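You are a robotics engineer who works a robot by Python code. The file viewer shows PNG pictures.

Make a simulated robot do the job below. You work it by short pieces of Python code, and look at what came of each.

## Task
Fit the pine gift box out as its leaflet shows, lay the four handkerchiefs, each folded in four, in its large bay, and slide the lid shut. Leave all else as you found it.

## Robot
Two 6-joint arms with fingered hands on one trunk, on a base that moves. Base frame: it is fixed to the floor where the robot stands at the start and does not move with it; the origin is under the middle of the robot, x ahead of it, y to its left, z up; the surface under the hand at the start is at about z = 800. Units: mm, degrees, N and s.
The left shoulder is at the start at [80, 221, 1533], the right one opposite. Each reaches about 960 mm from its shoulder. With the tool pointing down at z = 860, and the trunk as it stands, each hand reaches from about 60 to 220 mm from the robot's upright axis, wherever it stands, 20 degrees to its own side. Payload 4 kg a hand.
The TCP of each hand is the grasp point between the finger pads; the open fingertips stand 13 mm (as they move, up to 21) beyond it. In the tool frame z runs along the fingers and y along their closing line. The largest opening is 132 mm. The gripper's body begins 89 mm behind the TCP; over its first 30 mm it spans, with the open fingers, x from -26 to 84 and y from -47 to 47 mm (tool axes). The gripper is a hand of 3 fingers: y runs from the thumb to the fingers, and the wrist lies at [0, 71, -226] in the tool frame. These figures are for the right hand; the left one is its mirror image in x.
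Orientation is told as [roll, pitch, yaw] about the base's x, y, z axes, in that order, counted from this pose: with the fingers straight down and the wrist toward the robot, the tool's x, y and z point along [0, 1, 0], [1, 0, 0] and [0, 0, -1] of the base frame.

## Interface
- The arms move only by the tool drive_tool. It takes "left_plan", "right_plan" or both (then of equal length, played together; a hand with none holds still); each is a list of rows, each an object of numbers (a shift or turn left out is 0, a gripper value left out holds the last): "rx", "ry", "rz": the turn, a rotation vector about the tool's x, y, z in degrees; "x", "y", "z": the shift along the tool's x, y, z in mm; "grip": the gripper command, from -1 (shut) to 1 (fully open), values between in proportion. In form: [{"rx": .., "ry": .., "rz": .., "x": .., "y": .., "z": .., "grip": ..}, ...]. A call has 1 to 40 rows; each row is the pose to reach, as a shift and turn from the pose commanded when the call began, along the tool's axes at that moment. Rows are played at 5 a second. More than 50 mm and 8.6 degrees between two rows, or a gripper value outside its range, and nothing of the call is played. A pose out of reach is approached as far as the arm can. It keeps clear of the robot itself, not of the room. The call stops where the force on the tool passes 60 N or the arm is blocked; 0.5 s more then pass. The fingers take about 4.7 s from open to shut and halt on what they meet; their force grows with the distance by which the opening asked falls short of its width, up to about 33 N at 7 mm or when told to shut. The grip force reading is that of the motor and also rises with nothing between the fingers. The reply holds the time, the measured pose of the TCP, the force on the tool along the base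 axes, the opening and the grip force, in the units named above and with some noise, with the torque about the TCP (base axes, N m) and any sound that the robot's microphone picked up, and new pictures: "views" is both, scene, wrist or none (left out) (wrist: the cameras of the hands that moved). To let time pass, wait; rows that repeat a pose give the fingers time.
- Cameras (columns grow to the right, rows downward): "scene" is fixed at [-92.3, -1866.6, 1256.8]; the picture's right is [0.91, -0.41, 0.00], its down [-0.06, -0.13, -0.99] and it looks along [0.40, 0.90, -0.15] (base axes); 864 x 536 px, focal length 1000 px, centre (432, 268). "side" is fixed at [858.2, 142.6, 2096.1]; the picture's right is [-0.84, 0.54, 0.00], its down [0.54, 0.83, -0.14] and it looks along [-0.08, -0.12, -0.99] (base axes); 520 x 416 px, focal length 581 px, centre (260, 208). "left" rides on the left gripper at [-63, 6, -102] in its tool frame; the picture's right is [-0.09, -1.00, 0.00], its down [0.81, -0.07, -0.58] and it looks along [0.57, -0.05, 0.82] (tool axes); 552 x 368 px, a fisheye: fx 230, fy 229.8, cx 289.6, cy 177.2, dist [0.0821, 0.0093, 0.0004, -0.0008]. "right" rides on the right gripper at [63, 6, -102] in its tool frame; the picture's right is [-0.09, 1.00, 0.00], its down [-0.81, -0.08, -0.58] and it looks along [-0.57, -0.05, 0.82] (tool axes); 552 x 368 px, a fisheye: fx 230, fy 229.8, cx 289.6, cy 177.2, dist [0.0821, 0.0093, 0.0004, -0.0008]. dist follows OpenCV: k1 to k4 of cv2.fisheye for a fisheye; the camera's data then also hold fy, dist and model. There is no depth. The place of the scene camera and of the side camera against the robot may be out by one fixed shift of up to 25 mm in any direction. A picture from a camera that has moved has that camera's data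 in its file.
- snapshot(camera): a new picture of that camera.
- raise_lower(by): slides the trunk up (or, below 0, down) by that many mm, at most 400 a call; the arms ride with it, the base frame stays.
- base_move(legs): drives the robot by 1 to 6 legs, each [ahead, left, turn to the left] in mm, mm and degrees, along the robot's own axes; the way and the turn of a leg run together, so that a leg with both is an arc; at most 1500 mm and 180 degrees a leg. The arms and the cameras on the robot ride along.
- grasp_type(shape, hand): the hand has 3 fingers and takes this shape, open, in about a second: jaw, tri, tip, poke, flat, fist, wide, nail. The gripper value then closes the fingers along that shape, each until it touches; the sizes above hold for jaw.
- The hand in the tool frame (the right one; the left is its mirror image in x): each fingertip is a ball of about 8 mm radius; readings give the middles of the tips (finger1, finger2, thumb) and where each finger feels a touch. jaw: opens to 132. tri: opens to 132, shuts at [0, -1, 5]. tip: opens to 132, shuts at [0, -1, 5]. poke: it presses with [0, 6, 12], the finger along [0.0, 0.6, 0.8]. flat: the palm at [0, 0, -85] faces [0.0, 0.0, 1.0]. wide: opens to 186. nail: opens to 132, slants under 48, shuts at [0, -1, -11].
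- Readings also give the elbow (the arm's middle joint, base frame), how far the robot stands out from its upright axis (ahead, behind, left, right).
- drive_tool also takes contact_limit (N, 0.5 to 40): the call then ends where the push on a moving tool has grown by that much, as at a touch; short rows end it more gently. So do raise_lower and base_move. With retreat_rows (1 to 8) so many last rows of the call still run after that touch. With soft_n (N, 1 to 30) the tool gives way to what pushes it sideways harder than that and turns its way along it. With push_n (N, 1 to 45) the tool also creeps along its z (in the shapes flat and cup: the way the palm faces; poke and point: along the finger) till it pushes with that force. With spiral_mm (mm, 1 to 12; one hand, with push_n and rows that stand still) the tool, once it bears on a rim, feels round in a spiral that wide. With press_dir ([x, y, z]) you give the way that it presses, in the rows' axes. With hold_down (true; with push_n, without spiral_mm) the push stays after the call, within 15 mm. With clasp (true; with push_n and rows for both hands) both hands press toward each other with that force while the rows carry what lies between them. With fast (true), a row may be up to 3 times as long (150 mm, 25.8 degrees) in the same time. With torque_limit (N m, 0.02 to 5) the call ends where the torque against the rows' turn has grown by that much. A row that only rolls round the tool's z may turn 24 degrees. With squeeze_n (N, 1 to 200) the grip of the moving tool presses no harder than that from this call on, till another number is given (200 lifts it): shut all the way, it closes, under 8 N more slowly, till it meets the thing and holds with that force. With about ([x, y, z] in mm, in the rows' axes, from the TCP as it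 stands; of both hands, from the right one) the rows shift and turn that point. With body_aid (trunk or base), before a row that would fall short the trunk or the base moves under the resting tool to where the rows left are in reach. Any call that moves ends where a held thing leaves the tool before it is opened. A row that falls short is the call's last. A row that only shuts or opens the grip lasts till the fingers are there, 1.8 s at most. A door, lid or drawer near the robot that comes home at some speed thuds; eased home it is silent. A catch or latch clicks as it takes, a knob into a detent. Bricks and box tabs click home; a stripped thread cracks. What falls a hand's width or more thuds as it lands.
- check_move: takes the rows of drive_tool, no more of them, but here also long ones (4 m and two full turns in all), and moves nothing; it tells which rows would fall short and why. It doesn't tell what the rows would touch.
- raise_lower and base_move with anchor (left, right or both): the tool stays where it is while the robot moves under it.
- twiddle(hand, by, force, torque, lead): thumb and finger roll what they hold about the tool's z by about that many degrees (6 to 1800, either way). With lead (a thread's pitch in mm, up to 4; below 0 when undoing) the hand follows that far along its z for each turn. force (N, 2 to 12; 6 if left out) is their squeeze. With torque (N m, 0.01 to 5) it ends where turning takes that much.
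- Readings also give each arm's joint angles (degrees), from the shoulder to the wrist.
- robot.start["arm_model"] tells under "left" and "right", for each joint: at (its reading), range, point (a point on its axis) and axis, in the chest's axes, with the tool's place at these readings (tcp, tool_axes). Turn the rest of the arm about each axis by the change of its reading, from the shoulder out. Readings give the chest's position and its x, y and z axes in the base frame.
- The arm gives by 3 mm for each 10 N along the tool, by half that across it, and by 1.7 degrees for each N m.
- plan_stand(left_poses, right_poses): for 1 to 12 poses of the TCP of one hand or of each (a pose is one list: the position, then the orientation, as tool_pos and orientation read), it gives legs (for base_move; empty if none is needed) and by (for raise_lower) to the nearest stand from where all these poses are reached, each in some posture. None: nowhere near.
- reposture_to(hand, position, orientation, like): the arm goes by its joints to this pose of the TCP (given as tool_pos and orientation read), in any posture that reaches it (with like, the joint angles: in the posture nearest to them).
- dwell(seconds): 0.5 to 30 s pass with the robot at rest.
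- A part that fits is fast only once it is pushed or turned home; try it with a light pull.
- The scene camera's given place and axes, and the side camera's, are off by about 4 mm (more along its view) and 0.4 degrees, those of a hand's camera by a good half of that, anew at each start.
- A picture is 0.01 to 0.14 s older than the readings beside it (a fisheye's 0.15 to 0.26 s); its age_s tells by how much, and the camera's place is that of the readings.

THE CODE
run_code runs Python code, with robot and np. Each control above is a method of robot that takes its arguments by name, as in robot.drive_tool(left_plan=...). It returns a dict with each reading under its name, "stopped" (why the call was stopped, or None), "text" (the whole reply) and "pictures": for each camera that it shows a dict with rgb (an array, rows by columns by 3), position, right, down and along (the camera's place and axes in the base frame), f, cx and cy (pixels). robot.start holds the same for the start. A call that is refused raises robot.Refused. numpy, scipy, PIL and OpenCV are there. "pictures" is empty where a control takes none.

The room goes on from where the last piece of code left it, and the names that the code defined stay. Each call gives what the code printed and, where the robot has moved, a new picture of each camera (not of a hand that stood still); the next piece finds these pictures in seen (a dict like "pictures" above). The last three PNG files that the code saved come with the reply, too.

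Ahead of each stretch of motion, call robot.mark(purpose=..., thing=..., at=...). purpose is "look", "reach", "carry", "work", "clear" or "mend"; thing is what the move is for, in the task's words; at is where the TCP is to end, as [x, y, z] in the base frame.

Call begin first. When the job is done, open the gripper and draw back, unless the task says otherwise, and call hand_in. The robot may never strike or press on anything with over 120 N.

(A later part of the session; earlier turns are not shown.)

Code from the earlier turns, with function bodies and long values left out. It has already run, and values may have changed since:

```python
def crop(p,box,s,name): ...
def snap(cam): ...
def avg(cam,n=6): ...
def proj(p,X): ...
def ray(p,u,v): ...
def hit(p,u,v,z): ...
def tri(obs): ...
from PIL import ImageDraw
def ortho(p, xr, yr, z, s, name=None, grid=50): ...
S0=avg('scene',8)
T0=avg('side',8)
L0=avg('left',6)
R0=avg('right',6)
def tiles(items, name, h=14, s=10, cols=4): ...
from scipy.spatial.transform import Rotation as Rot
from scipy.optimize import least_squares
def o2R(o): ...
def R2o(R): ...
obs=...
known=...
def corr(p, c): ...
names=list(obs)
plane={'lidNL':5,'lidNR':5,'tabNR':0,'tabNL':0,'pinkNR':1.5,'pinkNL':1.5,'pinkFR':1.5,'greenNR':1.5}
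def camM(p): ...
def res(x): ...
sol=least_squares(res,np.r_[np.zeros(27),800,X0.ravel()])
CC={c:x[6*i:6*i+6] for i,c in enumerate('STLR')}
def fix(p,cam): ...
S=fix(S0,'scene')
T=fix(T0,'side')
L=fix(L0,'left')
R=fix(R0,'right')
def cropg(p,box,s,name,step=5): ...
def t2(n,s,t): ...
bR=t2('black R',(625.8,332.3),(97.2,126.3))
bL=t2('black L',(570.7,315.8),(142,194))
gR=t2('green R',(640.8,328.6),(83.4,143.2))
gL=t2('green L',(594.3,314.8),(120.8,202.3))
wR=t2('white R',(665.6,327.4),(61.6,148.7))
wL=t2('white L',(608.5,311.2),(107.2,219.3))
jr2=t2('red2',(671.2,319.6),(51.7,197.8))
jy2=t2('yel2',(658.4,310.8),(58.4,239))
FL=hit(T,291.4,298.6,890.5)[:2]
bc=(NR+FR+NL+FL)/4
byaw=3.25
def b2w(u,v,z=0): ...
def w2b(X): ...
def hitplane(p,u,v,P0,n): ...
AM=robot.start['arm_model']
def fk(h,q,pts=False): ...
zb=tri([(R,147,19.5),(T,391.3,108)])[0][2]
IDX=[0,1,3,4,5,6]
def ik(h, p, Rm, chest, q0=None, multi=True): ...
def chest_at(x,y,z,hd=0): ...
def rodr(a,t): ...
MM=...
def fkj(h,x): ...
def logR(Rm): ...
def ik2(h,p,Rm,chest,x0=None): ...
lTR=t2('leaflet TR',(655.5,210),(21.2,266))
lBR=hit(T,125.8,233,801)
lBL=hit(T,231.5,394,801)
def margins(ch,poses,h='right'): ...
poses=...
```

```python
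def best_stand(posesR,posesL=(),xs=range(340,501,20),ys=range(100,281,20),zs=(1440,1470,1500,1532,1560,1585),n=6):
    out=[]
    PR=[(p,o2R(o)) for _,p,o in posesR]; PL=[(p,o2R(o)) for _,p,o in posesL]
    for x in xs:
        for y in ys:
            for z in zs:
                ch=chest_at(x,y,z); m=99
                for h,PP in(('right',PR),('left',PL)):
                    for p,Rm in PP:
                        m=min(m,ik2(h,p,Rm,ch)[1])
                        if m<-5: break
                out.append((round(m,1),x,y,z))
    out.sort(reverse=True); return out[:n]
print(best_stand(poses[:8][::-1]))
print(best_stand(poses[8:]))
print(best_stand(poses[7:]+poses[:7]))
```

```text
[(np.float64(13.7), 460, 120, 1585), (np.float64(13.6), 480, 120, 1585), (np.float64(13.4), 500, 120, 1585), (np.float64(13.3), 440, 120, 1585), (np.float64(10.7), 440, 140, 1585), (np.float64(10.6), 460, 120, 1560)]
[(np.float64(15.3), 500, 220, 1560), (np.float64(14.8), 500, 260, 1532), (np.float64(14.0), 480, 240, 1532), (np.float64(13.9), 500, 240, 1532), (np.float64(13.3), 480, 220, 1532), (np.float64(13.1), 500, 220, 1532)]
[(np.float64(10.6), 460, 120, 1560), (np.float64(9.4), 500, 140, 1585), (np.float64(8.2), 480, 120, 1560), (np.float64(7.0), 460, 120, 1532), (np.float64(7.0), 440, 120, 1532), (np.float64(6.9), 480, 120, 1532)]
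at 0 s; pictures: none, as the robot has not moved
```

```python
ST=dict(robot.start)
def upd(r):
    for k,v in r.items():
        if k not in('pictures','text'): ST[k]=v
    return r
def pose(h): return np.array(ST[h+'_tool_pos'],float),o2R(ST[h+'_orientation'])
def chest(): return np.array(ST['chest position'],float),Rot.from_matrix(np.array(ST['chest axes']).T).as_matrix()
def G(w): return float(np.clip(w/66-1,-1,1))
def Rof(o):
    o=np.asarray(o,float); return o if o.shape==(3,3) else o2R(o)
def dense(p0,R0_,wps,blend):
    # wps: list of (pos,orient); returns function of s in [0,n]
    P=[np.asarray(p0,float)]+[np.asarray(w[0],float) for w in wps]; Rs=[R0_]+[Rof(w[1]) for w in wps]
    n=len(wps); K=60; pts=[];rots=[]
    for i in range(n):
        dv=Rot.from_matrix(Rs[i+1]@Rs[i].T).as_rotvec()
        for k in range(K):
            t=k/K; pts.append(P[i]+(P[i+1]-P[i])*t); rots.append(Rot.from_rotvec(dv*t).as_matrix()@Rs[i])
    pts.append(P[-1]); rots.append(Rs[-1]); pts=np.array(pts)
    for i in range(1,n):
        b=blend[i-1] if hasattr(blend,'__len__') else blend
        la=np.linalg.norm(P[i]-P[i-1]); lb=np.linalg.norm(P[i+1]-P[i])
        if b<=0 or la<1 or lb<1: continue
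        ka=int(K*min(.5,b/la)); kb=int(K*min(.5,b/lb))
        if ka<1 or kb<1: continue
        A=pts[i*K-ka].copy();B=pts[i*K+kb].copy()
        for j in range(-ka,kb+1):
            t=0.5+0.5*(j/ka if j<0 else j/kb); pts[i*K+j]=(1-t)**2*A+2*t*(1-t)*P[i]+t*t*B
    return pts,Rot.from_matrix(np.array(rots))
def plan(paths,v=36,w=8.0,blend=25,ramp=2.0,start=None,vend=None):
    # paths: {hand:[(pos,orient,width or None),...]}; v: mm per row (number or per segment)
    D={h:dense(*(start[h] if start else pose(h)),wp,blend) for h,wp in paths.items()}
    n=len(next(iter(paths.values()))); K=60
    vv=np.repeat(np.asarray(v if hasattr(v,'__len__') else [v]*n,float),K)
    c=np.zeros(n*K)
    for h,(pts,rots) in D.items():
        c=np.maximum(c,np.linalg.norm(np.diff(pts,axis=0),axis=1)/vv); c=np.maximum(c,np.degrees((rots[:-1].inv()*rots[1:]).magnitude())/w)
    c=np.r_[0,np.cumsum(c+1e-9)]; Ltot=c[-1]
    r_=min(ramp,Ltot); N=max(1,int(np.ceil(Ltot+r_-1e-6))); tt=np.arange(1,N+1)/N*(Ltot+r_)
    s=np.where(tt<r_,tt**2/(2*r_),np.where(tt>Ltot,Ltot-(Ltot+r_-tt)**2/(2*r_),tt-r_/2)) if r_>1e-6 else tt
    idx=np.interp(s,c,np.arange(len(c))); out={}
    for h,(pts,rots) in D.items():
        rows=[]
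        for f in idx:
            i=min(int(f),len(pts)-2); t=f-i
            p=pts[i]*(1-t)+pts[i+1]*t; Rm=(rots[i]*Rot.from_rotvec((rots[i].inv()*rots[i+1]).as_rotvec()*t)).as_matrix()
            wp=paths[h][min(int((f-1e-6)//K),n-1)]
            rows.append((p,Rm,wp[2] if len(wp)>2 else None))
        out[h]=rows
    return out
def torows(rows,p0,R0_):
    o=[]
    for p,Rm,g in rows:
        d=R0_.T@(p-p0); rv=np.degrees(Rot.from_matrix(R0_.T@Rm).as_rotvec())
        r=dict(x=float(d[0]),y=float(d[1]),z=float(d[2]),rx=float(rv[0]),ry=float(rv[1]),rz=float(rv[2]))
        if g is not None: r['grip']=G(g)
        o.append(r)
    return o
def jq(h): return np.array(ST[h+'_joint angles'])[IDX]
def sim(pl,ch=None,x0=None):
    for h,rows in pl.items():
        x=jq(h) if x0 is None else x0.get(h); ms=[];dj=0
        for p,Rm,g in rows:
            xn,m=ik2(h,p,Rm,ch or chest(),x); 
            if x is not None: dj=max(dj,np.abs(xn-x).max())
            x=xn; ms.append(round(m))
        print(h,len(rows),'rows; margins',ms,'end',x.round(0),'max dj',round(dj))
def show(r,hs=('left','right')):
    print('t',r.get('time_s'),'stopped:',r['stopped'])
    for h in hs:
        print(' ',h,r[h+'_tool_pos'],r[h+'_orientation'],'F',r[h+'_wrist_force'],'T',r[h+'_wrist_torque'],'w',r[h+'_grip_width'],'gf',r[h+'_finger_force'])
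    std=('time_s','left_','right_','trunk','robot x','stands','chest')
    for l in r['text'].split('\n'):
        if not l.startswith(std) or 'touch' in l or 'mean' in l: print('   |',l)
CMD={}
def run(pl,start=None,quiet=False,**kw):
    N=len(next(iter(pl.values()))); cur={h:(start[h] if start else pose(h)) for h in pl}
    nch=(N+39)//40; cuts=np.linspace(0,N,nch+1).astype(int)
    for a,b in zip(cuts[:-1],cuts[1:]):
        r=upd(robot.drive_tool(**{h+'_plan':torows(pl[h][a:b],*cur[h]) for h in pl},**kw))
        cur={h:pl[h][b-1][:2] for h in pl}
        if r['stopped']: break
    for h in pl: CMD[h]=cur[h] if not r['stopped'] else pose(h)
    if not quiet: show(r,list(pl))
    return r
pl=plan({'right':[((560,-385,926),(0,0,-90),34),((476,-391,950),(0,0,-178.5),34)],'left':[((570,305,930),(0,0,45),60),((530,310,960),(0,0,90),60)]},w=8.3,blend=40)
sim(pl)
print(robot.check_move(right_plan=torows(pl['right'],*pose('right')),left_plan=torows(pl['left'],*pose('left')))['text'])
```

```text
right 24 rows; margins [1, 0, -1, -1, -1, -1, 0, 1, 3, 5, 8, 10, 13, 17, 21, 24, 28, 32, 36, 40, 41, 33, 27, 24] end [ 28.  -2. 102.  20. -65. 148.] max dj 8
left 24 rows; margins [5, 3, 1, 0, -1, -2, -3, -3, -4, -4, -4, -4, -4, -3, -3, -2, -1, 0, 1, 3, 4, 5, 7, 7] end [  20.   15.   82.   40. -108.   80.] max dj 5
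left hand would fall short: row 4, 5, 6, 7, 8, 9, 10, 11, 12, 13, 14, 15, 16, 17, 18, 19, 20, 21, 22, 23, 24 (row 4: joint 5 at its end (1 is at the shoulder); short by 3.0 mm and 2.0 degrees; another posture of the arm reaches the last pose; with body_aid the robot looks for a place from which the rows are in reach)
right hand would fall short: row 3, 4, 5, 6 (row 3: joint 5 at its end (1 is at the shoulder); short by 7.0 mm and 8.0 degrees; another posture of the arm reaches the last pose; with body_aid the robot looks for a place from which the rows are in reach)
left fingertips at the last pose, as now bent (base frame): [[540.0, 384.0, 957.0], [516.0, 384.0, 957.0], [527.0, 235.0, 958.0]]
right fingertips at the last pose, as now bent (base frame): [[400.0, -405.0, 946.0], [400.0, -381.0, 946.0], [549.0, -389.0, 947.0]]
at 0 s; pictures: scene, side
```

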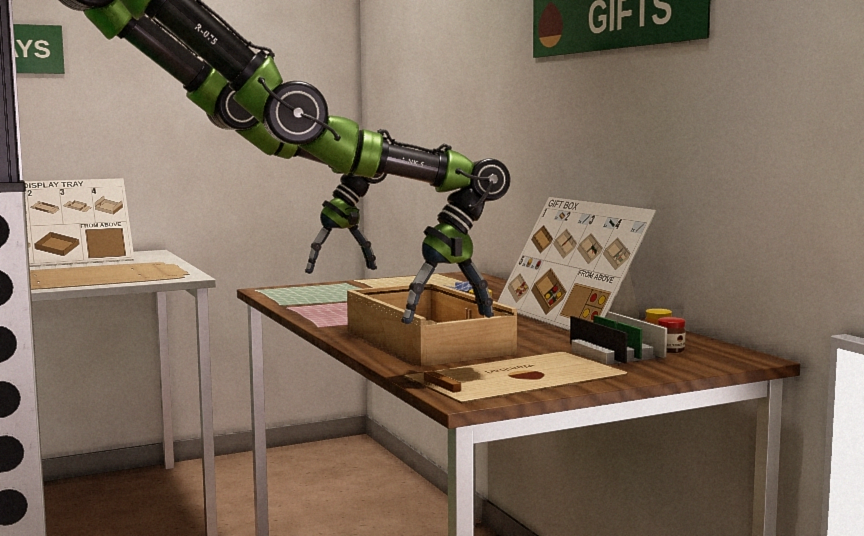

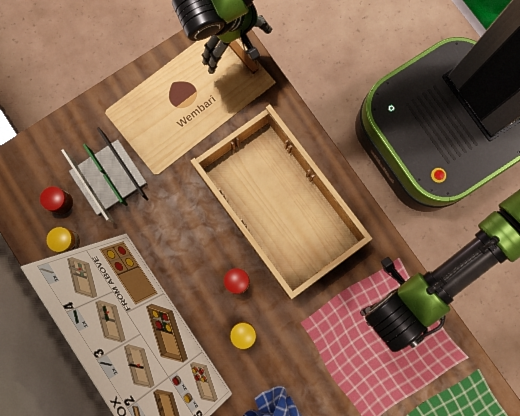

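```python
def ori(yaw,lean=0,az=0):
    # fingers point 'lean' degrees away from straight down toward azimuth az
    a=np.radians(az); ax=np.array([np.sin(a),-np.cos(a),0])
    return Rot.from_rotvec(ax*np.radians(lean)).as_matrix()@o2R([0,0,yaw])
def chk(pl):
    sim(pl); t=robot.check_move(**{h+'_plan':torows(pl[h][:40],*pose(h)) for h in pl})['text']
    print('\n'.join(l for l in t.split('\n') if 'fingertips' not in l)); return 'fall short' not in t
pl=plan({'right':[((590,-335,926),ori(-20,8,-10),34),((545,-385,930),ori(-95,4,-10),34),((476,-391,950),(0,0,-178.5),34)],
 'left':[((603,297,926),ori(12,6,10),60),((565,305,932),ori(55,6,10),60),((530,310,950),(0,0,100),60)]},w=8.3,blend=20)
ok=chk(pl)
```

```text
right 24 rows; margins [0, -1, -2, -2, -1, -1, 0, 1, 3, 5, 8, 11, 14, 17, 21, 25, 29, 33, 37, 41, 42, 33, 27, 24] end [ 28.  -2. 102.  20. -65. 148.] max dj 9
left 24 rows; margins [4, 1, -1, -2, -2, -2, -2, -2, -2, -2, -1, 0, 1, 2, 3, 4, 5, 6, 8, 9, 11, 12, 13, 14] end [  20.   13.   83.   40. -101.   86.] max dj 9
left hand would fall short: row 3, 4, 5, 6, 7, 8, 9, 10, 11, 12, 13, 14, 15, 16 (row 3: joint 5 at its end (1 is at the shoulder); short by 4.0 mm and 3.0 degrees; another posture of the arm reaches the last pose; with body_aid the robot looks for a place from which the rows are in reach)
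right hand would fall short: row 2, 3, 4, 5, 6, 7, 8, 9 (row 2: joint 5 at its end (1 is at the shoulder); short by 5.0 mm and 6.0 degrees; another posture of the arm reaches the last pose; with body_aid the robot looks for a place from which the rows are in reach)
at 0 s; pictures: scene, side
```

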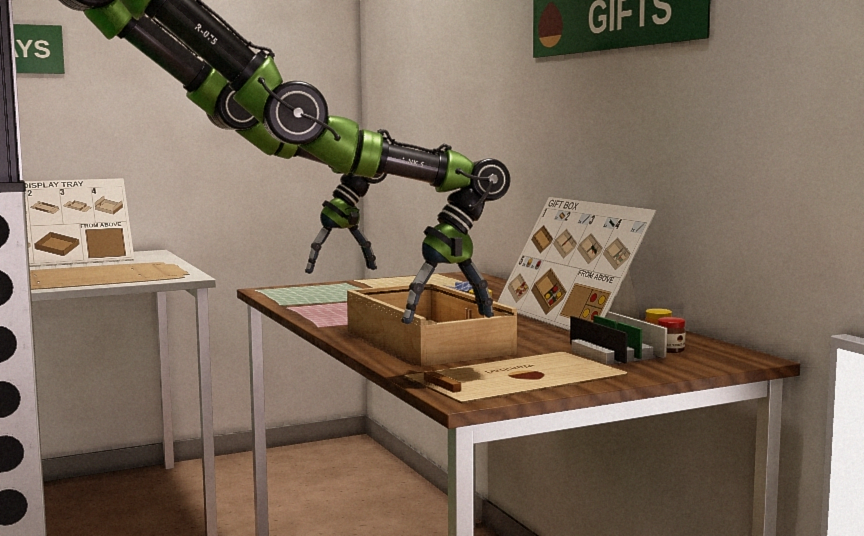

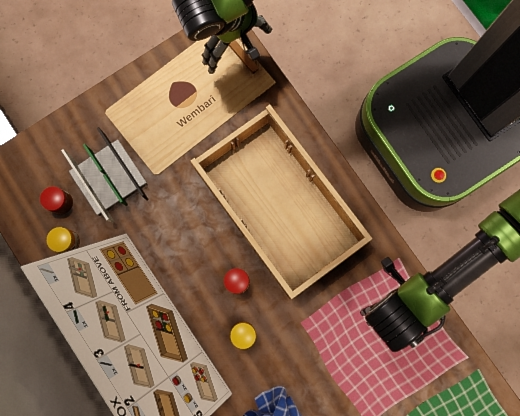

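```python
pl=plan({'right':[((598,-330,905),(0,0,-18),34),((560,-375,912),(0,0,-85),34),((476,-391,950),(0,0,-178.5),34)],
 'left':[((608,305,910),(0,0,10),60),((575,318,908),(0,0,58),60),((530,310,950),(0,0,105),60)]},w=8.3,blend=15)
ok=chk(pl)
if ok:
    robot.mark(purpose='reach',thing='black divider',at=[941,-266,846])
    run(pl)
    r=upd(robot.base_move(legs=[[465,125,0]])); print(r['text'])
```

```text
right 24 rows; margins [2, 4, 8, 7, 6, 5, 5, 5, 6, 8, 10, 13, 15, 18, 22, 25, 29, 33, 37, 41, 41, 33, 27, 24] end [ 28.  -2. 102.  20. -65. 148.] max dj 8
left 24 rows; margins [6, 9, 11, 8, 6, 5, 4, 4, 3, 4, 4, 5, 5, 6, 6, 7, 8, 9, 11, 12, 13, 15, 16, 17] end [ 20.  12.  85.  40. -98.  90.] max dj 7
every row is in reach
t 6.2 stopped: None
  right [473.7, -390.9, 951.3] [0.2, -0.1, -178.6] F [0.2, -0.9, -0.4] T [0.14, 0.03, 0.02] w 32.6 gf 0.1
  left [527.7, 309.9, 951.3] [-0.1, 0.0, 104.8] F [0.1, 0.5, -0.6] T [-0.08, 0.02, -0.01] w 59.2 gf 0.0
   | left joints allow a turn about the tool's z of: [30.0, -80.0]
   | right joints allow a turn about the tool's z of: [20.0, -80.0]
time_s: 9.3
left_tool_pos: [994.3, 440.5, 950.7]
left_orientation: [0.1, 0.0, 105.0]
left_wrist_force: [0.3, 0.2, -0.3]
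left_wrist_torque: [-0.03, 0.04, 0.0]
left_grip_width: 59.2
left_finger_force: 0.1
left_shape: jaw
left_fingertips: [[-11.5, 36.7, 5.2], [12.2, 37.2, 4.9], [0.5, -39.0, 3.4]]
left_joint angles: [20.3, 11.1, 0.0, 86.4, 40.5, -99.1, 90.6]
left_elbow: [648.0, 388.0, 1172.0]
right_tool_pos: [942.3, -260.6, 951.0]
right_orientation: [0.2, -0.2, -178.4]
right_wrist_force: [0.6, -0.1, 0.2]
right_wrist_torque: [0.0, 0.08, 0.01]
right_grip_width: 32.6
right_finger_force: 0.0
right_shape: jaw
right_fingertips: [[12.1, 24.5, 4.9], [-12.2, 24.0, 5.0], [0.2, -27.0, 3.9]]
right_joint angles: [28.2, -2.9, 0.0, 103.0, 20.3, -65.3, 147.6]
right_elbow: [564.0, -101.0, 1156.0]
trunk travel left (down, up): [-785.0, 55.0]
robot x, y, heading: [465.4, 126.7, 0.1]
stands out: [620.0, 290.0, 440.0, 480.0]
chest position: [473.6, 129.3, 1532.4]
chest axes: [[1.0, 0.0029, -0.0048], [-0.0029, 1.0, -0.0007], [0.0048, 0.0007, 1.0]]
at 9 s; pictures: scene, right, left, side
```

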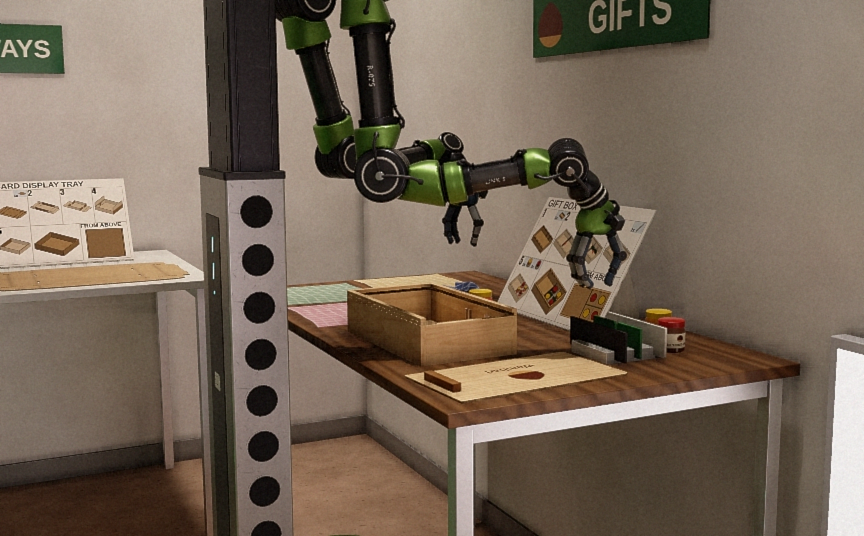

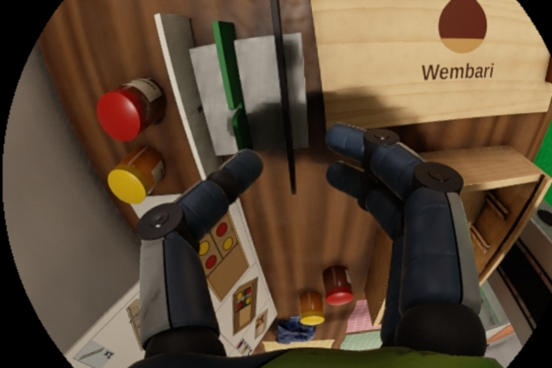

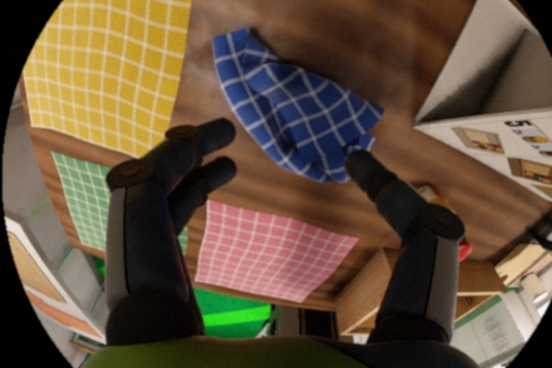

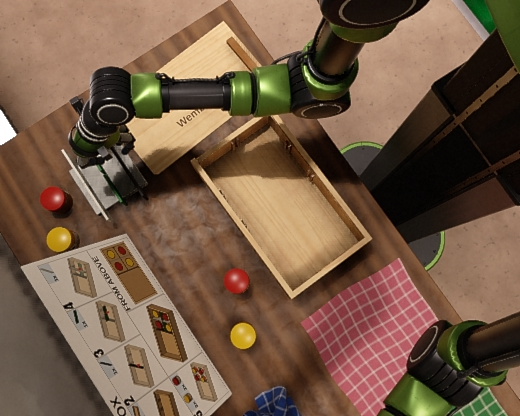

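```python
def over(p,lines,box,s,name,pts=()):
    im=cropg(p,box,s,None,step=10); d=ImageDraw.Draw(im,'RGBA')
    for ln in lines:
        ln=np.array(ln,float); P=np.concatenate([np.linspace(a,b,12) for a,b in zip(ln[:-1],ln[1:])])
        uv=(proj(p,P)-box[:2])*s; d.line([tuple(x) for x in uv],fill=(255,0,255,200))
    for X in pts:
        u,v=(proj(p,X)-box[:2])*s; d.ellipse([u-3,v-3,u+3,v+3],outline=(255,255,0,255))
    if name: im.save(name)
    return im
def look(c,n=3): return fix(avg(c,n),c)
def tipsw(h):
    p,Rm=pose(h); return [p+Rm@np.array(t) for t in ST[h+'_fingertips']]
R1=look('right'); L1=look('left',5); S1=look('scene'); T1=look('side')
over(R1,[[bR,bL],[gR,gL],[wR,wL]],(80,0,380,230),4.5,'a.png',[jr2,jy2]+tipsw('right'))
over(S1,[],(550,200,650,300),9,'b.png',tipsw('right'))
ortho(L1,(800,1150),(250,650),805,3,'c.png')
```

```text
at 9 s; pictures: a.png, b.png, c.png
```

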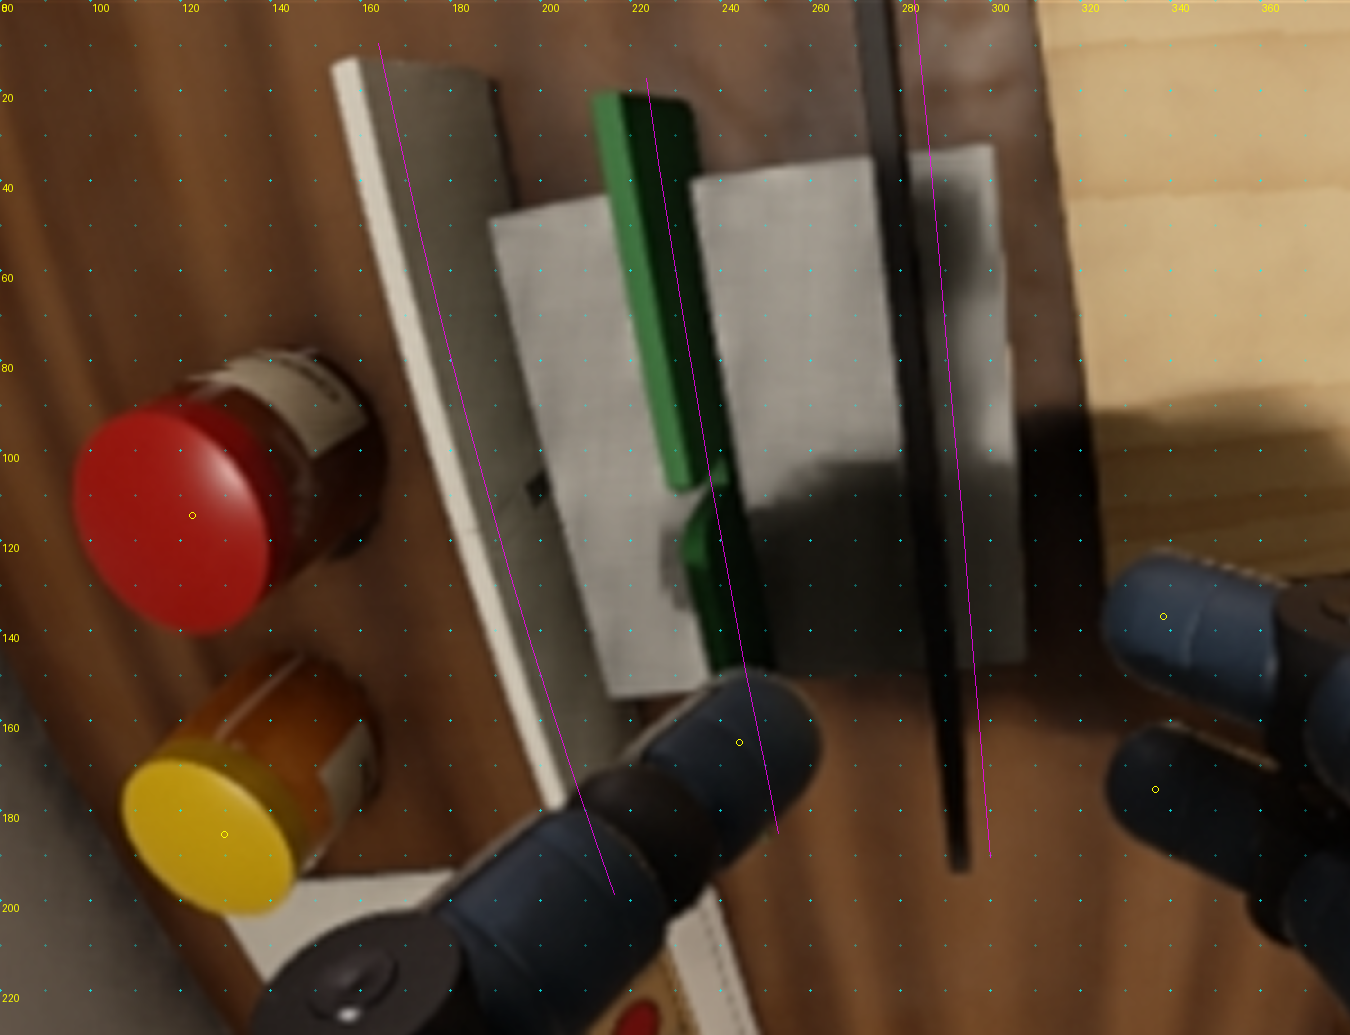

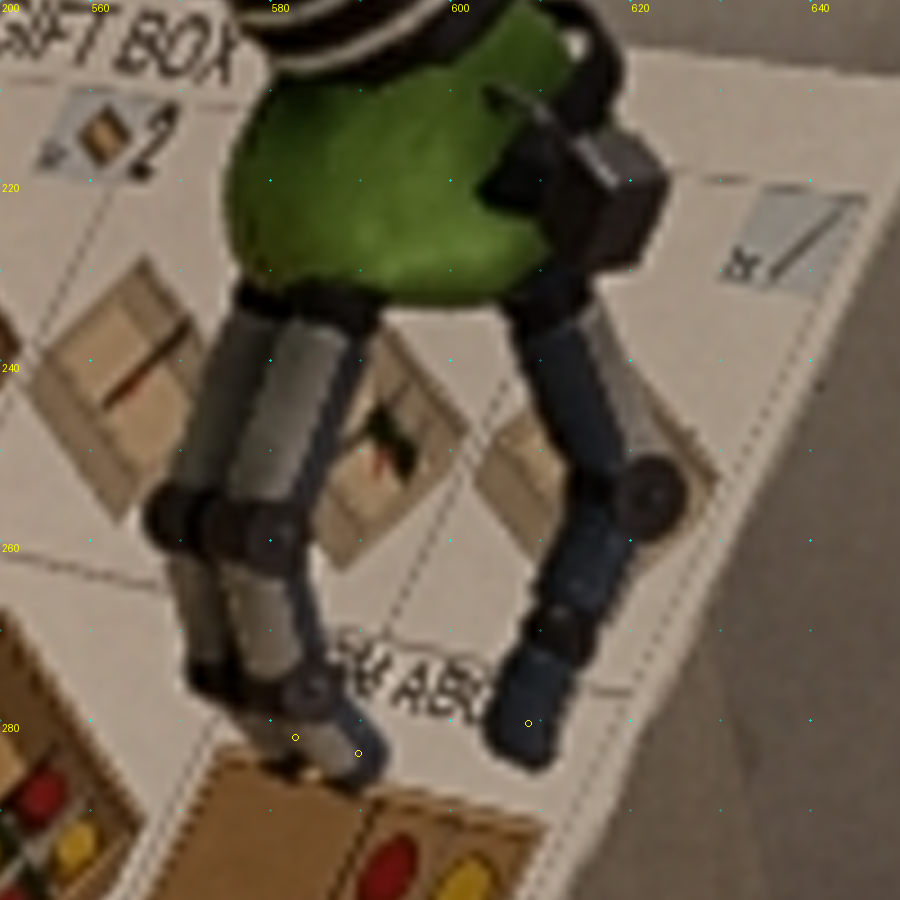

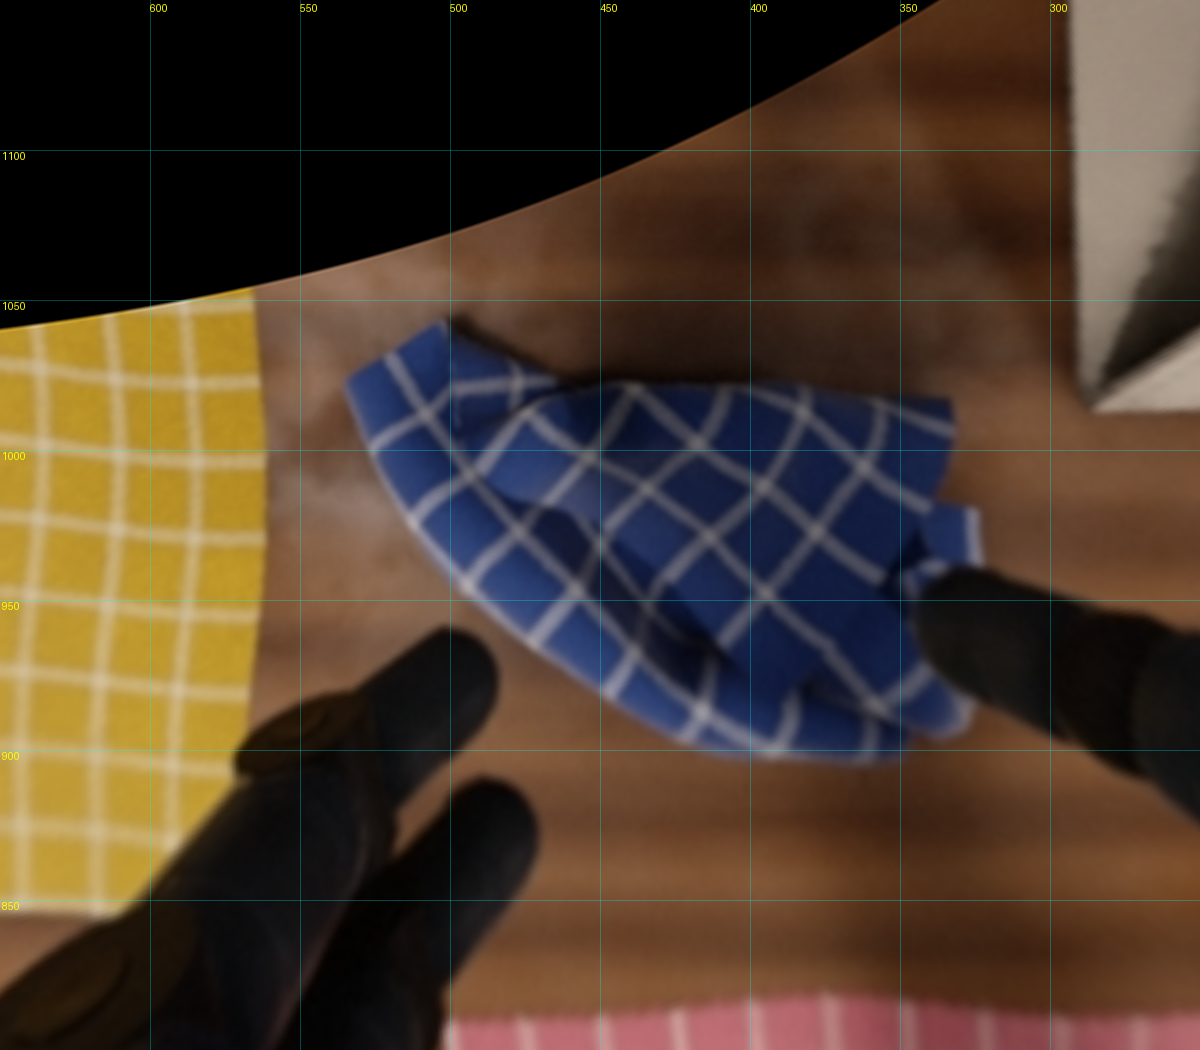

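```python
R1r=avg('right',5); L1r=avg('left',5); S1r=avg('scene',4); T1r=avg('side',4)
PTS={k:v for k,v in zip(names,sol.x[28:].reshape(-1,3))}
PTS.update(bL=bL,bR=bR,gL=gL,gR=gR,wL=wL,wR=wR,rackNR=np.array([923.14,-324.72,823.43]),rackNL=np.array([921.46,-203.51,824.01]),leafBL=lBL,boxFL=np.r_[FL,890.5])
it=[('bL',R1r,293.3,193),('gR',R1r,214.8,20.5),('wR',R1r,156.5,13.8),('rackNR',R1r,300.5,32.3),('rackNL',R1r,307.8,146.7)]
for k in ('boxFR','boxNR'): it.append((k,R1r,*proj(R1,PTS[k])))
for k in ('pinkNR','pinkNL','pinkFR','leafBL','boxNL','boxFL','tabNL'): it.append((k,L1r,*proj(L1,PTS[k])))
it+= [('W',R1r,424,65),('W',R0,470,54),('i',R1r,491,78),('i',R0,385,72),('i',T0,213,97),('rackFR',R1r,189,48.5)]
tiles(it,'a.png',cols=5)
it=[('r%d S'%i,S1r,*proj(S1,X)) for i,X in enumerate(tipsw('right'))]+[('l%d S'%i,S1r,*proj(S1,X)) for i,X in enumerate(tipsw('left'))]
tiles(it,'b.png',cols=3)
it=[('r%d'%i,R1r,*proj(R1,X)) for i,X in enumerate(tipsw('right'))]+[('l%d'%i,L1r,*proj(L1,X)) for i,X in enumerate(tipsw('left'))]
tiles(it,'c.png',h=24,s=7,cols=3)
```

```text
at 9 s; pictures: a.png, b.png, c.png
```

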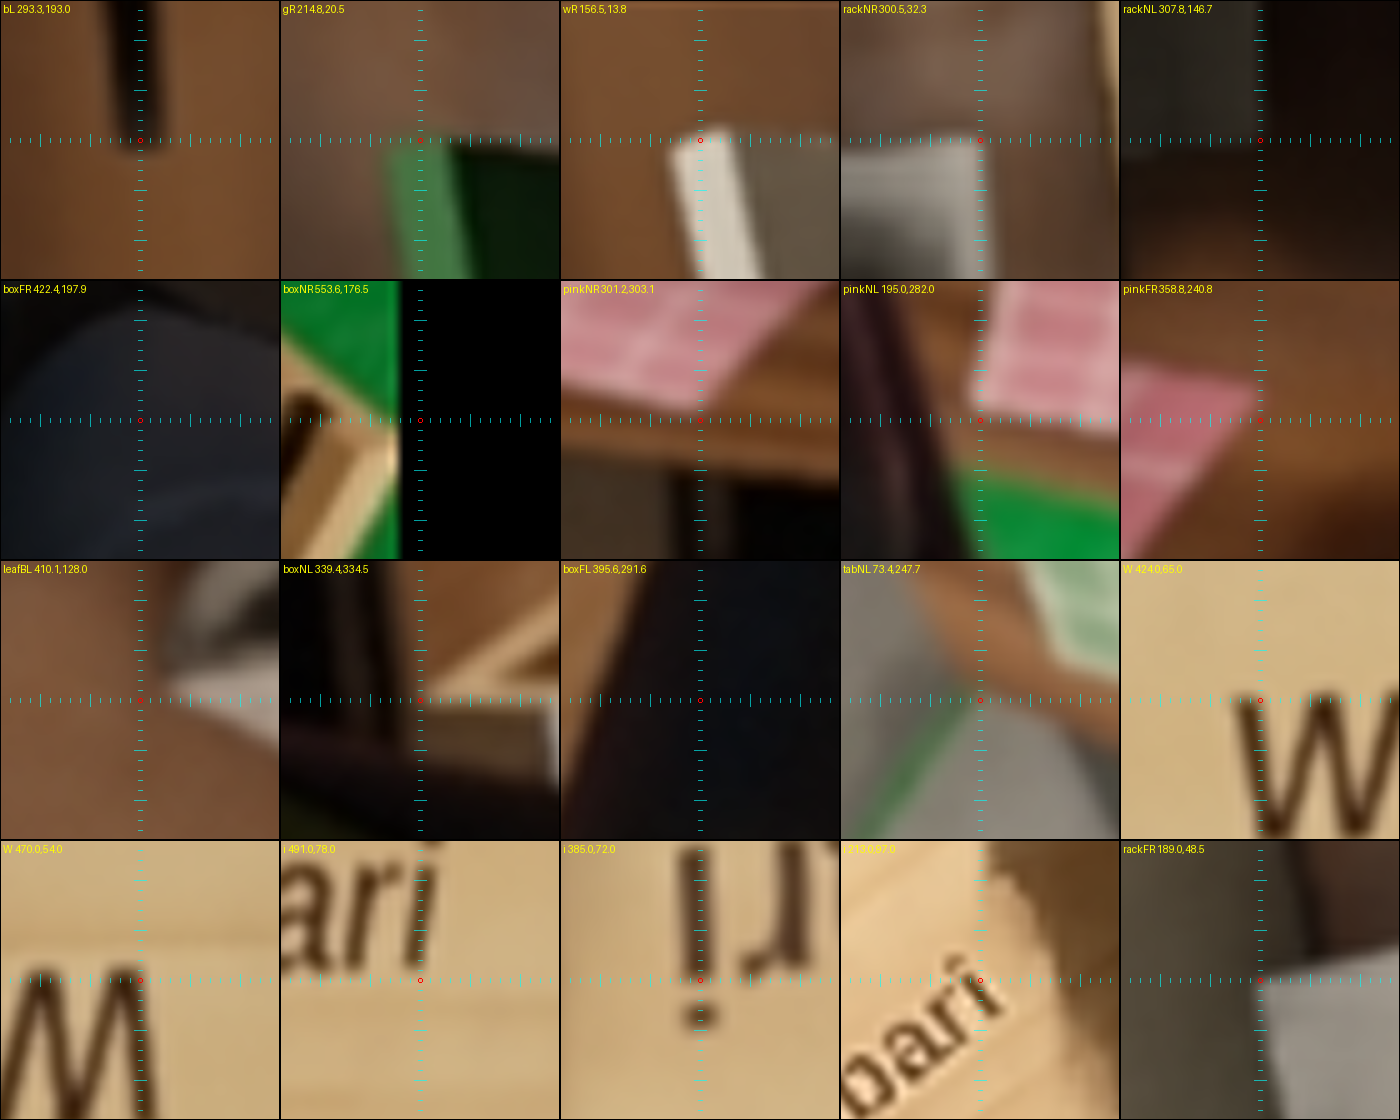

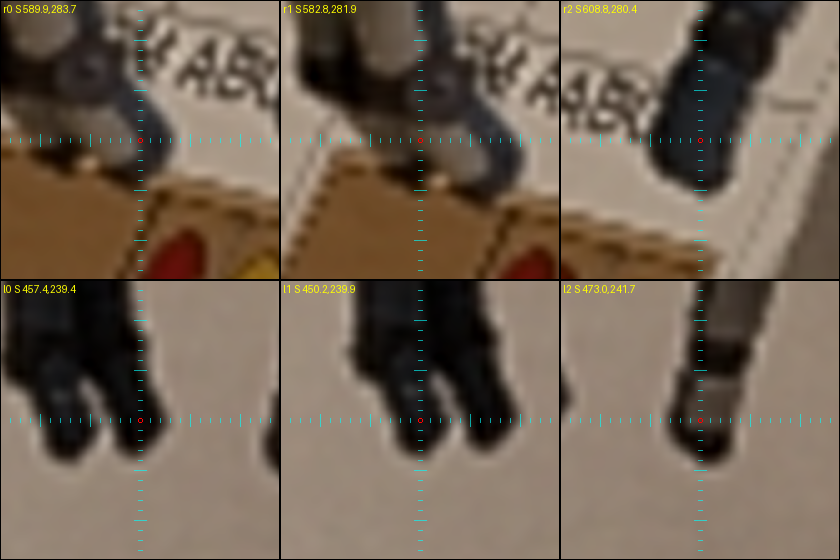

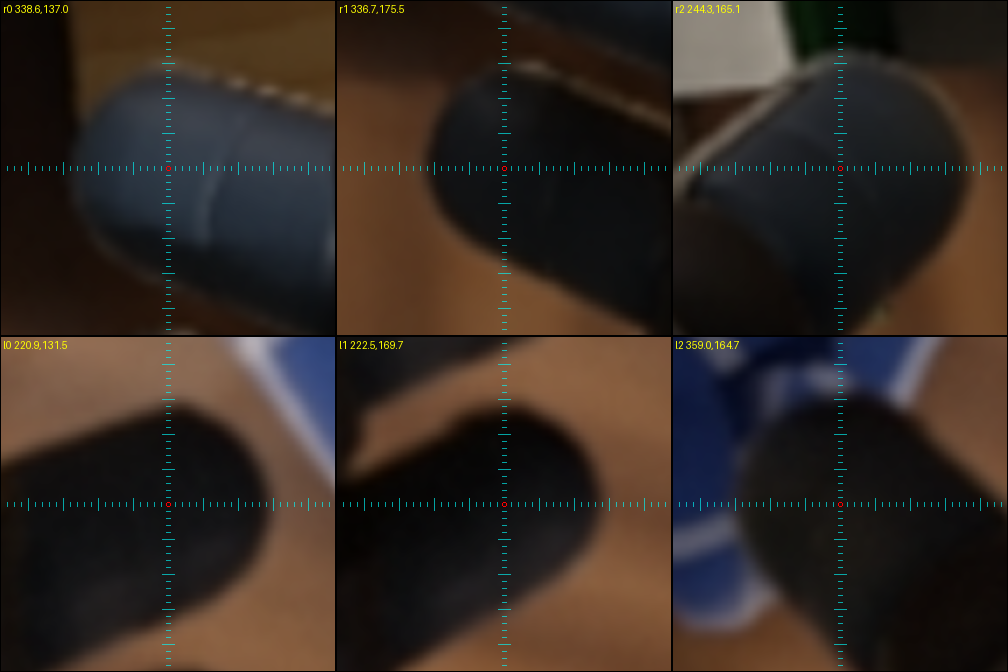

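```python
VIEWS={'S':(S0,'S',0),'T':(T0,'T',0),'L':(L0,'L',0),'R':(R0,'R',0),'R1':(R1r,'R',1),'L1':(L1r,'L',1)}
obs['pinkNR']['L1']=(301.2,302.2); obs['pinkNL']['L1']=(193.6,280.8); obs['pinkFR']['L1']=(359,237.6); obs['boxNL']['L1']=(338.8,335.2)
obs.update(bL={'S':(570.7,315.8),'T':(142,194),'R1':(293.4,194.3)},bR={'S':(625.8,332.3),'T':(97.2,126.3)},
 gR={'S':(640.8,328.6),'T':(83.4,143.2),'R1':(214.3,20.7)},gL={'S':(594.3,314.8),'T':(120.8,202.3)},
 wR={'S':(665.6,327.4),'T':(61.6,148.7),'R1':(156.4,13.3)},wL={'S':(608.5,311.2),'T':(107.2,219.3)},
 rackNR={'S':(606,352.6),'T':(117.2,138.7),'R1':(301,31.8)},rackNL={'S':(571,339.5),'T':(146,182.6),'R1':(308,147)},
 idot={'R':(385,75.5),'R1':(492.2,63),'T':(210.8,95.2)},ibase={'R':(384.5,58.5),'R1':(490.2,76.8),'T':(215,100)},
 jr2={'S':(671.2,319.6),'T':(51.7,197.8),'R1':(118,115.7)},jy2={'S':(658.4,310.8),'T':(58.4,239),'R1':(126.2,186)},
 boxFL={'T':(291.4,298.6)})
plane.update(idot=5,ibase=5)
KN=[(c,X,uv,0) for c,X,uv in known]
tr=tipsw('right'); tl=tipsw('left')
KN+=[('S',tr[0],(589,283.9),1),('S',tr[2],(608,281.5),1),('S',tl[0],(457.2,239.9),1),('S',tl[1],(450.2,240),1),('S',tl[2],(473.2,242.6),1),
 ('R1',tr[0],(340,137.5),1),('R1',tr[1],(339.7,175),1),('R1',tr[2],(247.3,164),1),('L1',tl[0],(220,132.5),1),('L1',tl[1],(222,169.5),1),('L1',tl[2],(360,164),1)]
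STANDS={0:np.array([0,0.]),1:np.array([465.4,126.7])}
def standT(s,d):
    Rz=Rot.from_euler('z',d[2],degrees=True).as_matrix(); c=np.r_[STANDS[s],0]
    return Rz,c+np.r_[d[:2],0]-Rz@c
def movecam(p,Rz,t):
    q=dict(p); q['position']=Rz@p['position']+t
    for k in('right','down','along'): q[k]=Rz@p[k]
    return q
def BA(sdst=(3,3,.15),verbose=True):
    global CC,SD,PTS,ZT
    nm=list(obs); hv=[k for k,v in VIEWS.items() if v[1] in 'LR']; ns=len(STANDS)-1
    X0=np.array([PTS[k] if k in PTS else tri([(corr(VIEWS[c][0],CC[VIEWS[c][1]]),*uv) for c,uv in obs[k].items()])[0] for k in nm])
    o1=28;o2=o1+3*ns;o3=o2+6*len(hv); lab=[]
    def res(x):
        lab.clear()
        C={c:x[6*i:6*i+6] for i,c in enumerate('STLR')}; sh=x[24:27]; zt=x[27]; sd=np.r_[np.zeros(3),x[o1:o2]].reshape(-1,3); pv=x[o2:o3].reshape(-1,6); X=x[o3:].reshape(-1,3)
        TT={s:standT(s,sd[s]) for s in STANDS}; Q={};Q0={}
        for k,(p,c,s) in VIEWS.items():
            Q0[k]=corr(p,C[c]); Q[k]=movecam(corr(Q0[k],pv[hv.index(k)]),*TT[s]) if c in 'LR' else Q0[k]
        r=[]
        def add(l,v): v=np.atleast_1d(v); r.extend(v); lab.extend([l]*len(v))
        for k,Xk in zip(nm,X):
            for c,uv in obs[k].items(): add(k+c,(proj(Q[c],Xk)-uv)/(0.6 if c in('S','T') else 0.8))
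            if k in plane: add(k+'z',(Xk[2]-zt-plane[k])/1.0)
        for c,Xk,uv,s in KN:
            if c in('S','T'): add('tip'+c+str(s),(proj(Q[c],TT[s][0]@Xk+TT[s][1])-uv)/0.9)
            else: add('tip'+c,(proj(Q0[c],Xk)-uv)/1.8)
        for c in 'ST': add('pr'+c,np.r_[(C[c][:3]-camM(VIEWS[c][0]).T@sh)/np.array([6,6,10]),C[c][3:]/0.4])
        add('sh',sh/20)
        for c in 'LR': add('pr'+c,np.r_[C[c][:3]/2.2,C[c][3:]/0.25])
        add('stand',(sd[1:]/np.array(sdst)).ravel()); add('pv',(pv/np.array([.6,.6,.6,.12,.12,.12])).ravel())
        for k in('boxFR','boxNL','boxFL'): add('boxz',(X[nm.index('boxNR')][2]-X[nm.index(k)][2])/0.4)
        return np.array(r)
    s=least_squares(res,np.r_[np.concatenate([CC[c] for c in 'STLR']),0,0,0,800,np.zeros(o3-o1),X0.ravel()])
    x=s.x; CC={c:x[6*i:6*i+6] for i,c in enumerate('STLR')}; SD=np.r_[np.zeros(3),x[o1:o2]].reshape(-1,3); ZT=x[27]
    PTS.update({k:v for k,v in zip(nm,x[o3:].reshape(-1,3))})
    print('cost',s.cost,len(s.fun),'zt',ZT); print(CC); print('stands',SD)
    print([(l,round(f,1)) for l,f in zip(lab,s.fun) if abs(f)>1.6])
    if verbose:
        for k in nm: print(k,PTS[k])
BA()
```

```text
cost 27.147426208402365 241 zt 799.3276564184276
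{'S': array([-13.36,   0.42,  -4.24,  -0.12,  -0.27,   0.26]), 'T': array([ 9.7 , -7.66, -1.41,  0.19,  0.1 , -0.  ]), 'L': array([-0.05,  1.75,  0.71,  0.1 , -0.06, -0.14]), 'R': array([-2.84, -0.57,  0.65, -0.23,  0.04, -0.14])}
stands [[ 0.    0.    0.  ]
 [-3.02 -0.86 -0.12]]
[]
lidNL [ 546.1  -248.54  804.37]
lidNR [ 566.95 -444.65  804.77]
tabNR [ 524.59 -484.8   799.05]
tabNL [491.41 835.9  799.19]
pinkNR [538.72 241.31 800.65]
pinkNL [536.08 503.07 801.04]
pinkFR [802.61 240.64 800.03]
greenNR [532.12 533.17 801.  ]
boxNR [ 605.17 -189.38  890.65]
boxFR [ 814.98 -175.83  890.71]
boxNL [584.89 171.86 890.76]
bL [ 940.99 -173.37  866.41]
bR [ 944.93 -356.96  866.76]
gR [ 990.39 -340.09  866.67]
gL [ 988.33 -184.61  865.2 ]
wR [1035.52 -354.89  867.56]
wL [1032.02 -168.9   866.1 ]
rackNR [ 925.09 -324.78  823.58]
rackNL [ 922.74 -204.04  823.83]
idot [ 691.08 -303.48  804.43]
ibase [ 689.37 -286.89  804.75]
jr2 [1108.55 -275.92  861.18]
jy2 [1141.14 -190.46  861.26]
boxFL [794.51 184.73 890.65]
at 9 s; pictures: none, as the robot has not moved
```

```python
CUR=1
def told(X,s=None):
    s=CUR if s is None else s; Rz,t=standT(s,SD[s]); return Rz.T@(np.asarray(X,float)-t)
def fix(p,cam):
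    q=corr(p,CC[{'scene':'S','side':'T','left':'L','right':'R'}[cam]])
    if cam in('scene','side'):
        Rz,t=standT(CUR,SD[CUR]); q=movecam(q,Rz.T,-Rz.T@t)
    return q
def setbox():
    global bc,byaw
    c=[told(PTS[k])[:2] for k in('boxNR','boxFR','boxNL','boxFL')]; bc=np.mean(c,0)
    ey=(c[2]-c[0])+(c[3]-c[1]); ex=(c[1]-c[0])+(c[3]-c[2])
    a1=np.degrees(np.arctan2(ex[1],ex[0])); a2=np.degrees(np.arctan2(-ey[0],ey[1])); byaw=(a1+3*a2)/4; print('box',bc,byaw,a1,a2,np.linalg.norm(ex)/2,np.linalg.norm(ey)/2)
setbox()
a,b=told(PTS['bL']),told(PTS['bR']); print(a,b)
m=(a+b)/2
def hold(h,w,n): 
    p,Rm=CMD.get(h,pose(h)); return {h:[(p,Rm,w)]*n}
def grip(h,w,n=1,**kw):
    r=upd(robot.drive_tool(**{h+'_plan':[{'grip':G(w)}]*n},**kw)); show(r,[h]); return r
tg=np.array([m[0]-0.7,m[1],855]); print(tg)
pl=plan({'right':[((tg[0],tg[1],890),(0,0,-178.7),18),(tg,(0,0,-178.7),18)]},v=[25,14])
sim(pl); run(pl)
grip('right',0,1,squeeze_n=22)
```

```text
box [703.17  -0.8 ] 3.4426163549905766 3.7230418860156105 3.3491411779822324 210.13036610764192 361.4783565902675
[ 944.63 -171.52  866.41] [ 948.94 -355.11  866.76]
[ 946.09 -263.32  855.  ]
right 8 rows; margins [24, 25, 27, 28, 29, 30, 31, 31] end [ 28.  -0.  84.  24. -50. 141.] max dj 4
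t 12.1 stopped: None
  right [945.0, -263.5, 855.6] [0.2, -0.1, -178.4] F [0.5, -0.4, -0.1] T [0.06, 0.07, 0.03] w 17.6 gf 0.0
   | right joints allow a turn about the tool's z of: [20.0, -140.0]
t 13.7 stopped: None
  right [945.0, -263.7, 855.2] [0.2, -0.2, -178.4] F [-1.6, -0.8, 0.1] T [0.1, 0.07, 0.03] w 0.3 gf 22.2
   | left_mean force: [-0.21, 0.5, -0.04]
   | right_mean force: [-0.54, -0.53, 0.14]
   | right_touch: [[11.8, 3.5, 6.0], [-10.6, 3.4, 4.7], [0.0, -2.6, 2.7]]
   | right joints allow a turn about the tool's z of: [20.0, -140.0]
at 14 s; pictures: scene, right, side
```

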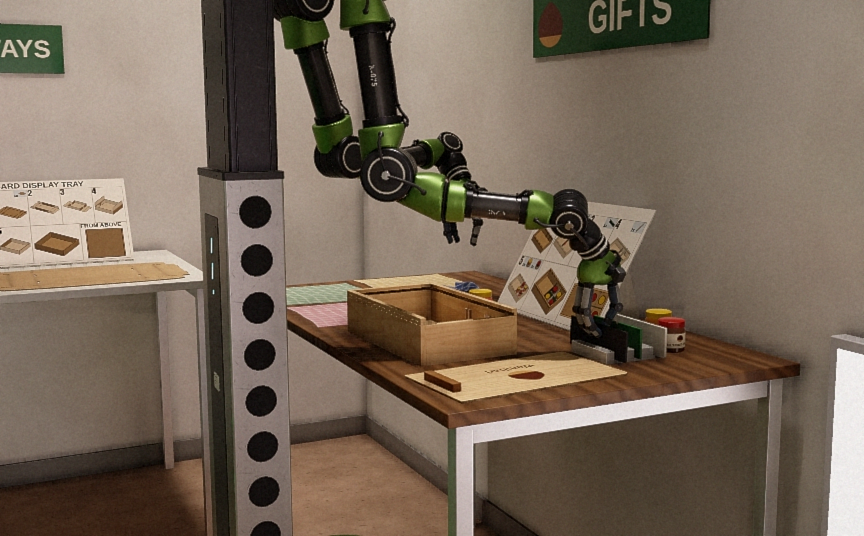

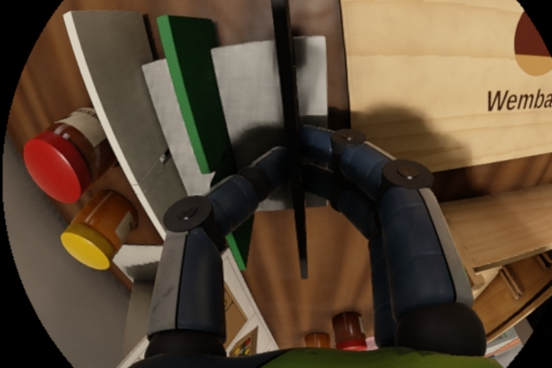

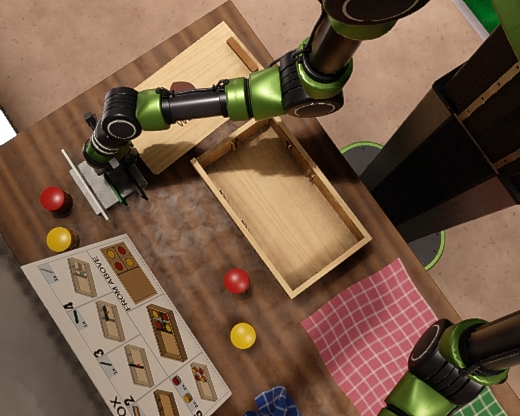

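```python
p,Rm=pose('right'); gb=p.copy()
tg=b2w(0,-10.3,952); yw=byaw-90
robot.mark(purpose='carry',thing='black divider',at=list(b2w(0,-10.3,858)))
pl=plan({'right':[((p[0],p[1],905),Rm),((p[0]-15,p[1]+10,962),Rm),((790,-110,965),(0,0,-125)),(tg,(0,0,yw))]},v=[22,30,40,36],blend=[15,25,50])
if chk(pl): run(pl)
R2r=avg('right',4); S2r=avg('scene',4); T2r=avg('side',4)
R2=fix(R2r,'right');S2=fix(S2r,'scene');T2=fix(T2r,'side')
def boxlines():
    Ls=[[b2w(u,v,890.6) for u,v in((-105,-180.5),(105,-180.5),(105,180.5),(-105,180.5),(-105,-180.5))],[b2w(u,v,890.6) for u,v in((93,-180.5),(93,168.5),(-93,168.5),(-93,-180.5))]]
    for s in(-1,1):
        for v in(-10.3,-91.3): Ls.append([b2w(s*93,v,864),b2w(s*93,v,808)])
    Ls.append([b2w(0,-168.5,864),b2w(0,-168.5,808)])
    return Ls
over(R2,boxlines(),(150,0,450,300),4,'a.png')
over(T2,boxlines(),(185,95,385,305),5,'b.png')
over(S2,boxlines(),(340,220,530,370),7,'c.png')
```

```text
right 18 rows; margins [31, 29, 28, 26, 24, 29, 36, 33, 30, 28, 25, 24, 22, 22, 21, 21, 20, 20] end [ -4. -34. 127.  40. -92.  92.] max dj 7
right hand would fall short: row 12, 13, 14, 15, 16, 17, 18 (row 12: the arm would meet the robot's body; short by 23.0 mm and 6.0 degrees; another posture of the arm reaches the last pose; with body_aid the robot looks for a place from which the rows are in reach)
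at 14 s; pictures: scene, side, a.png, b.png, c.png
```

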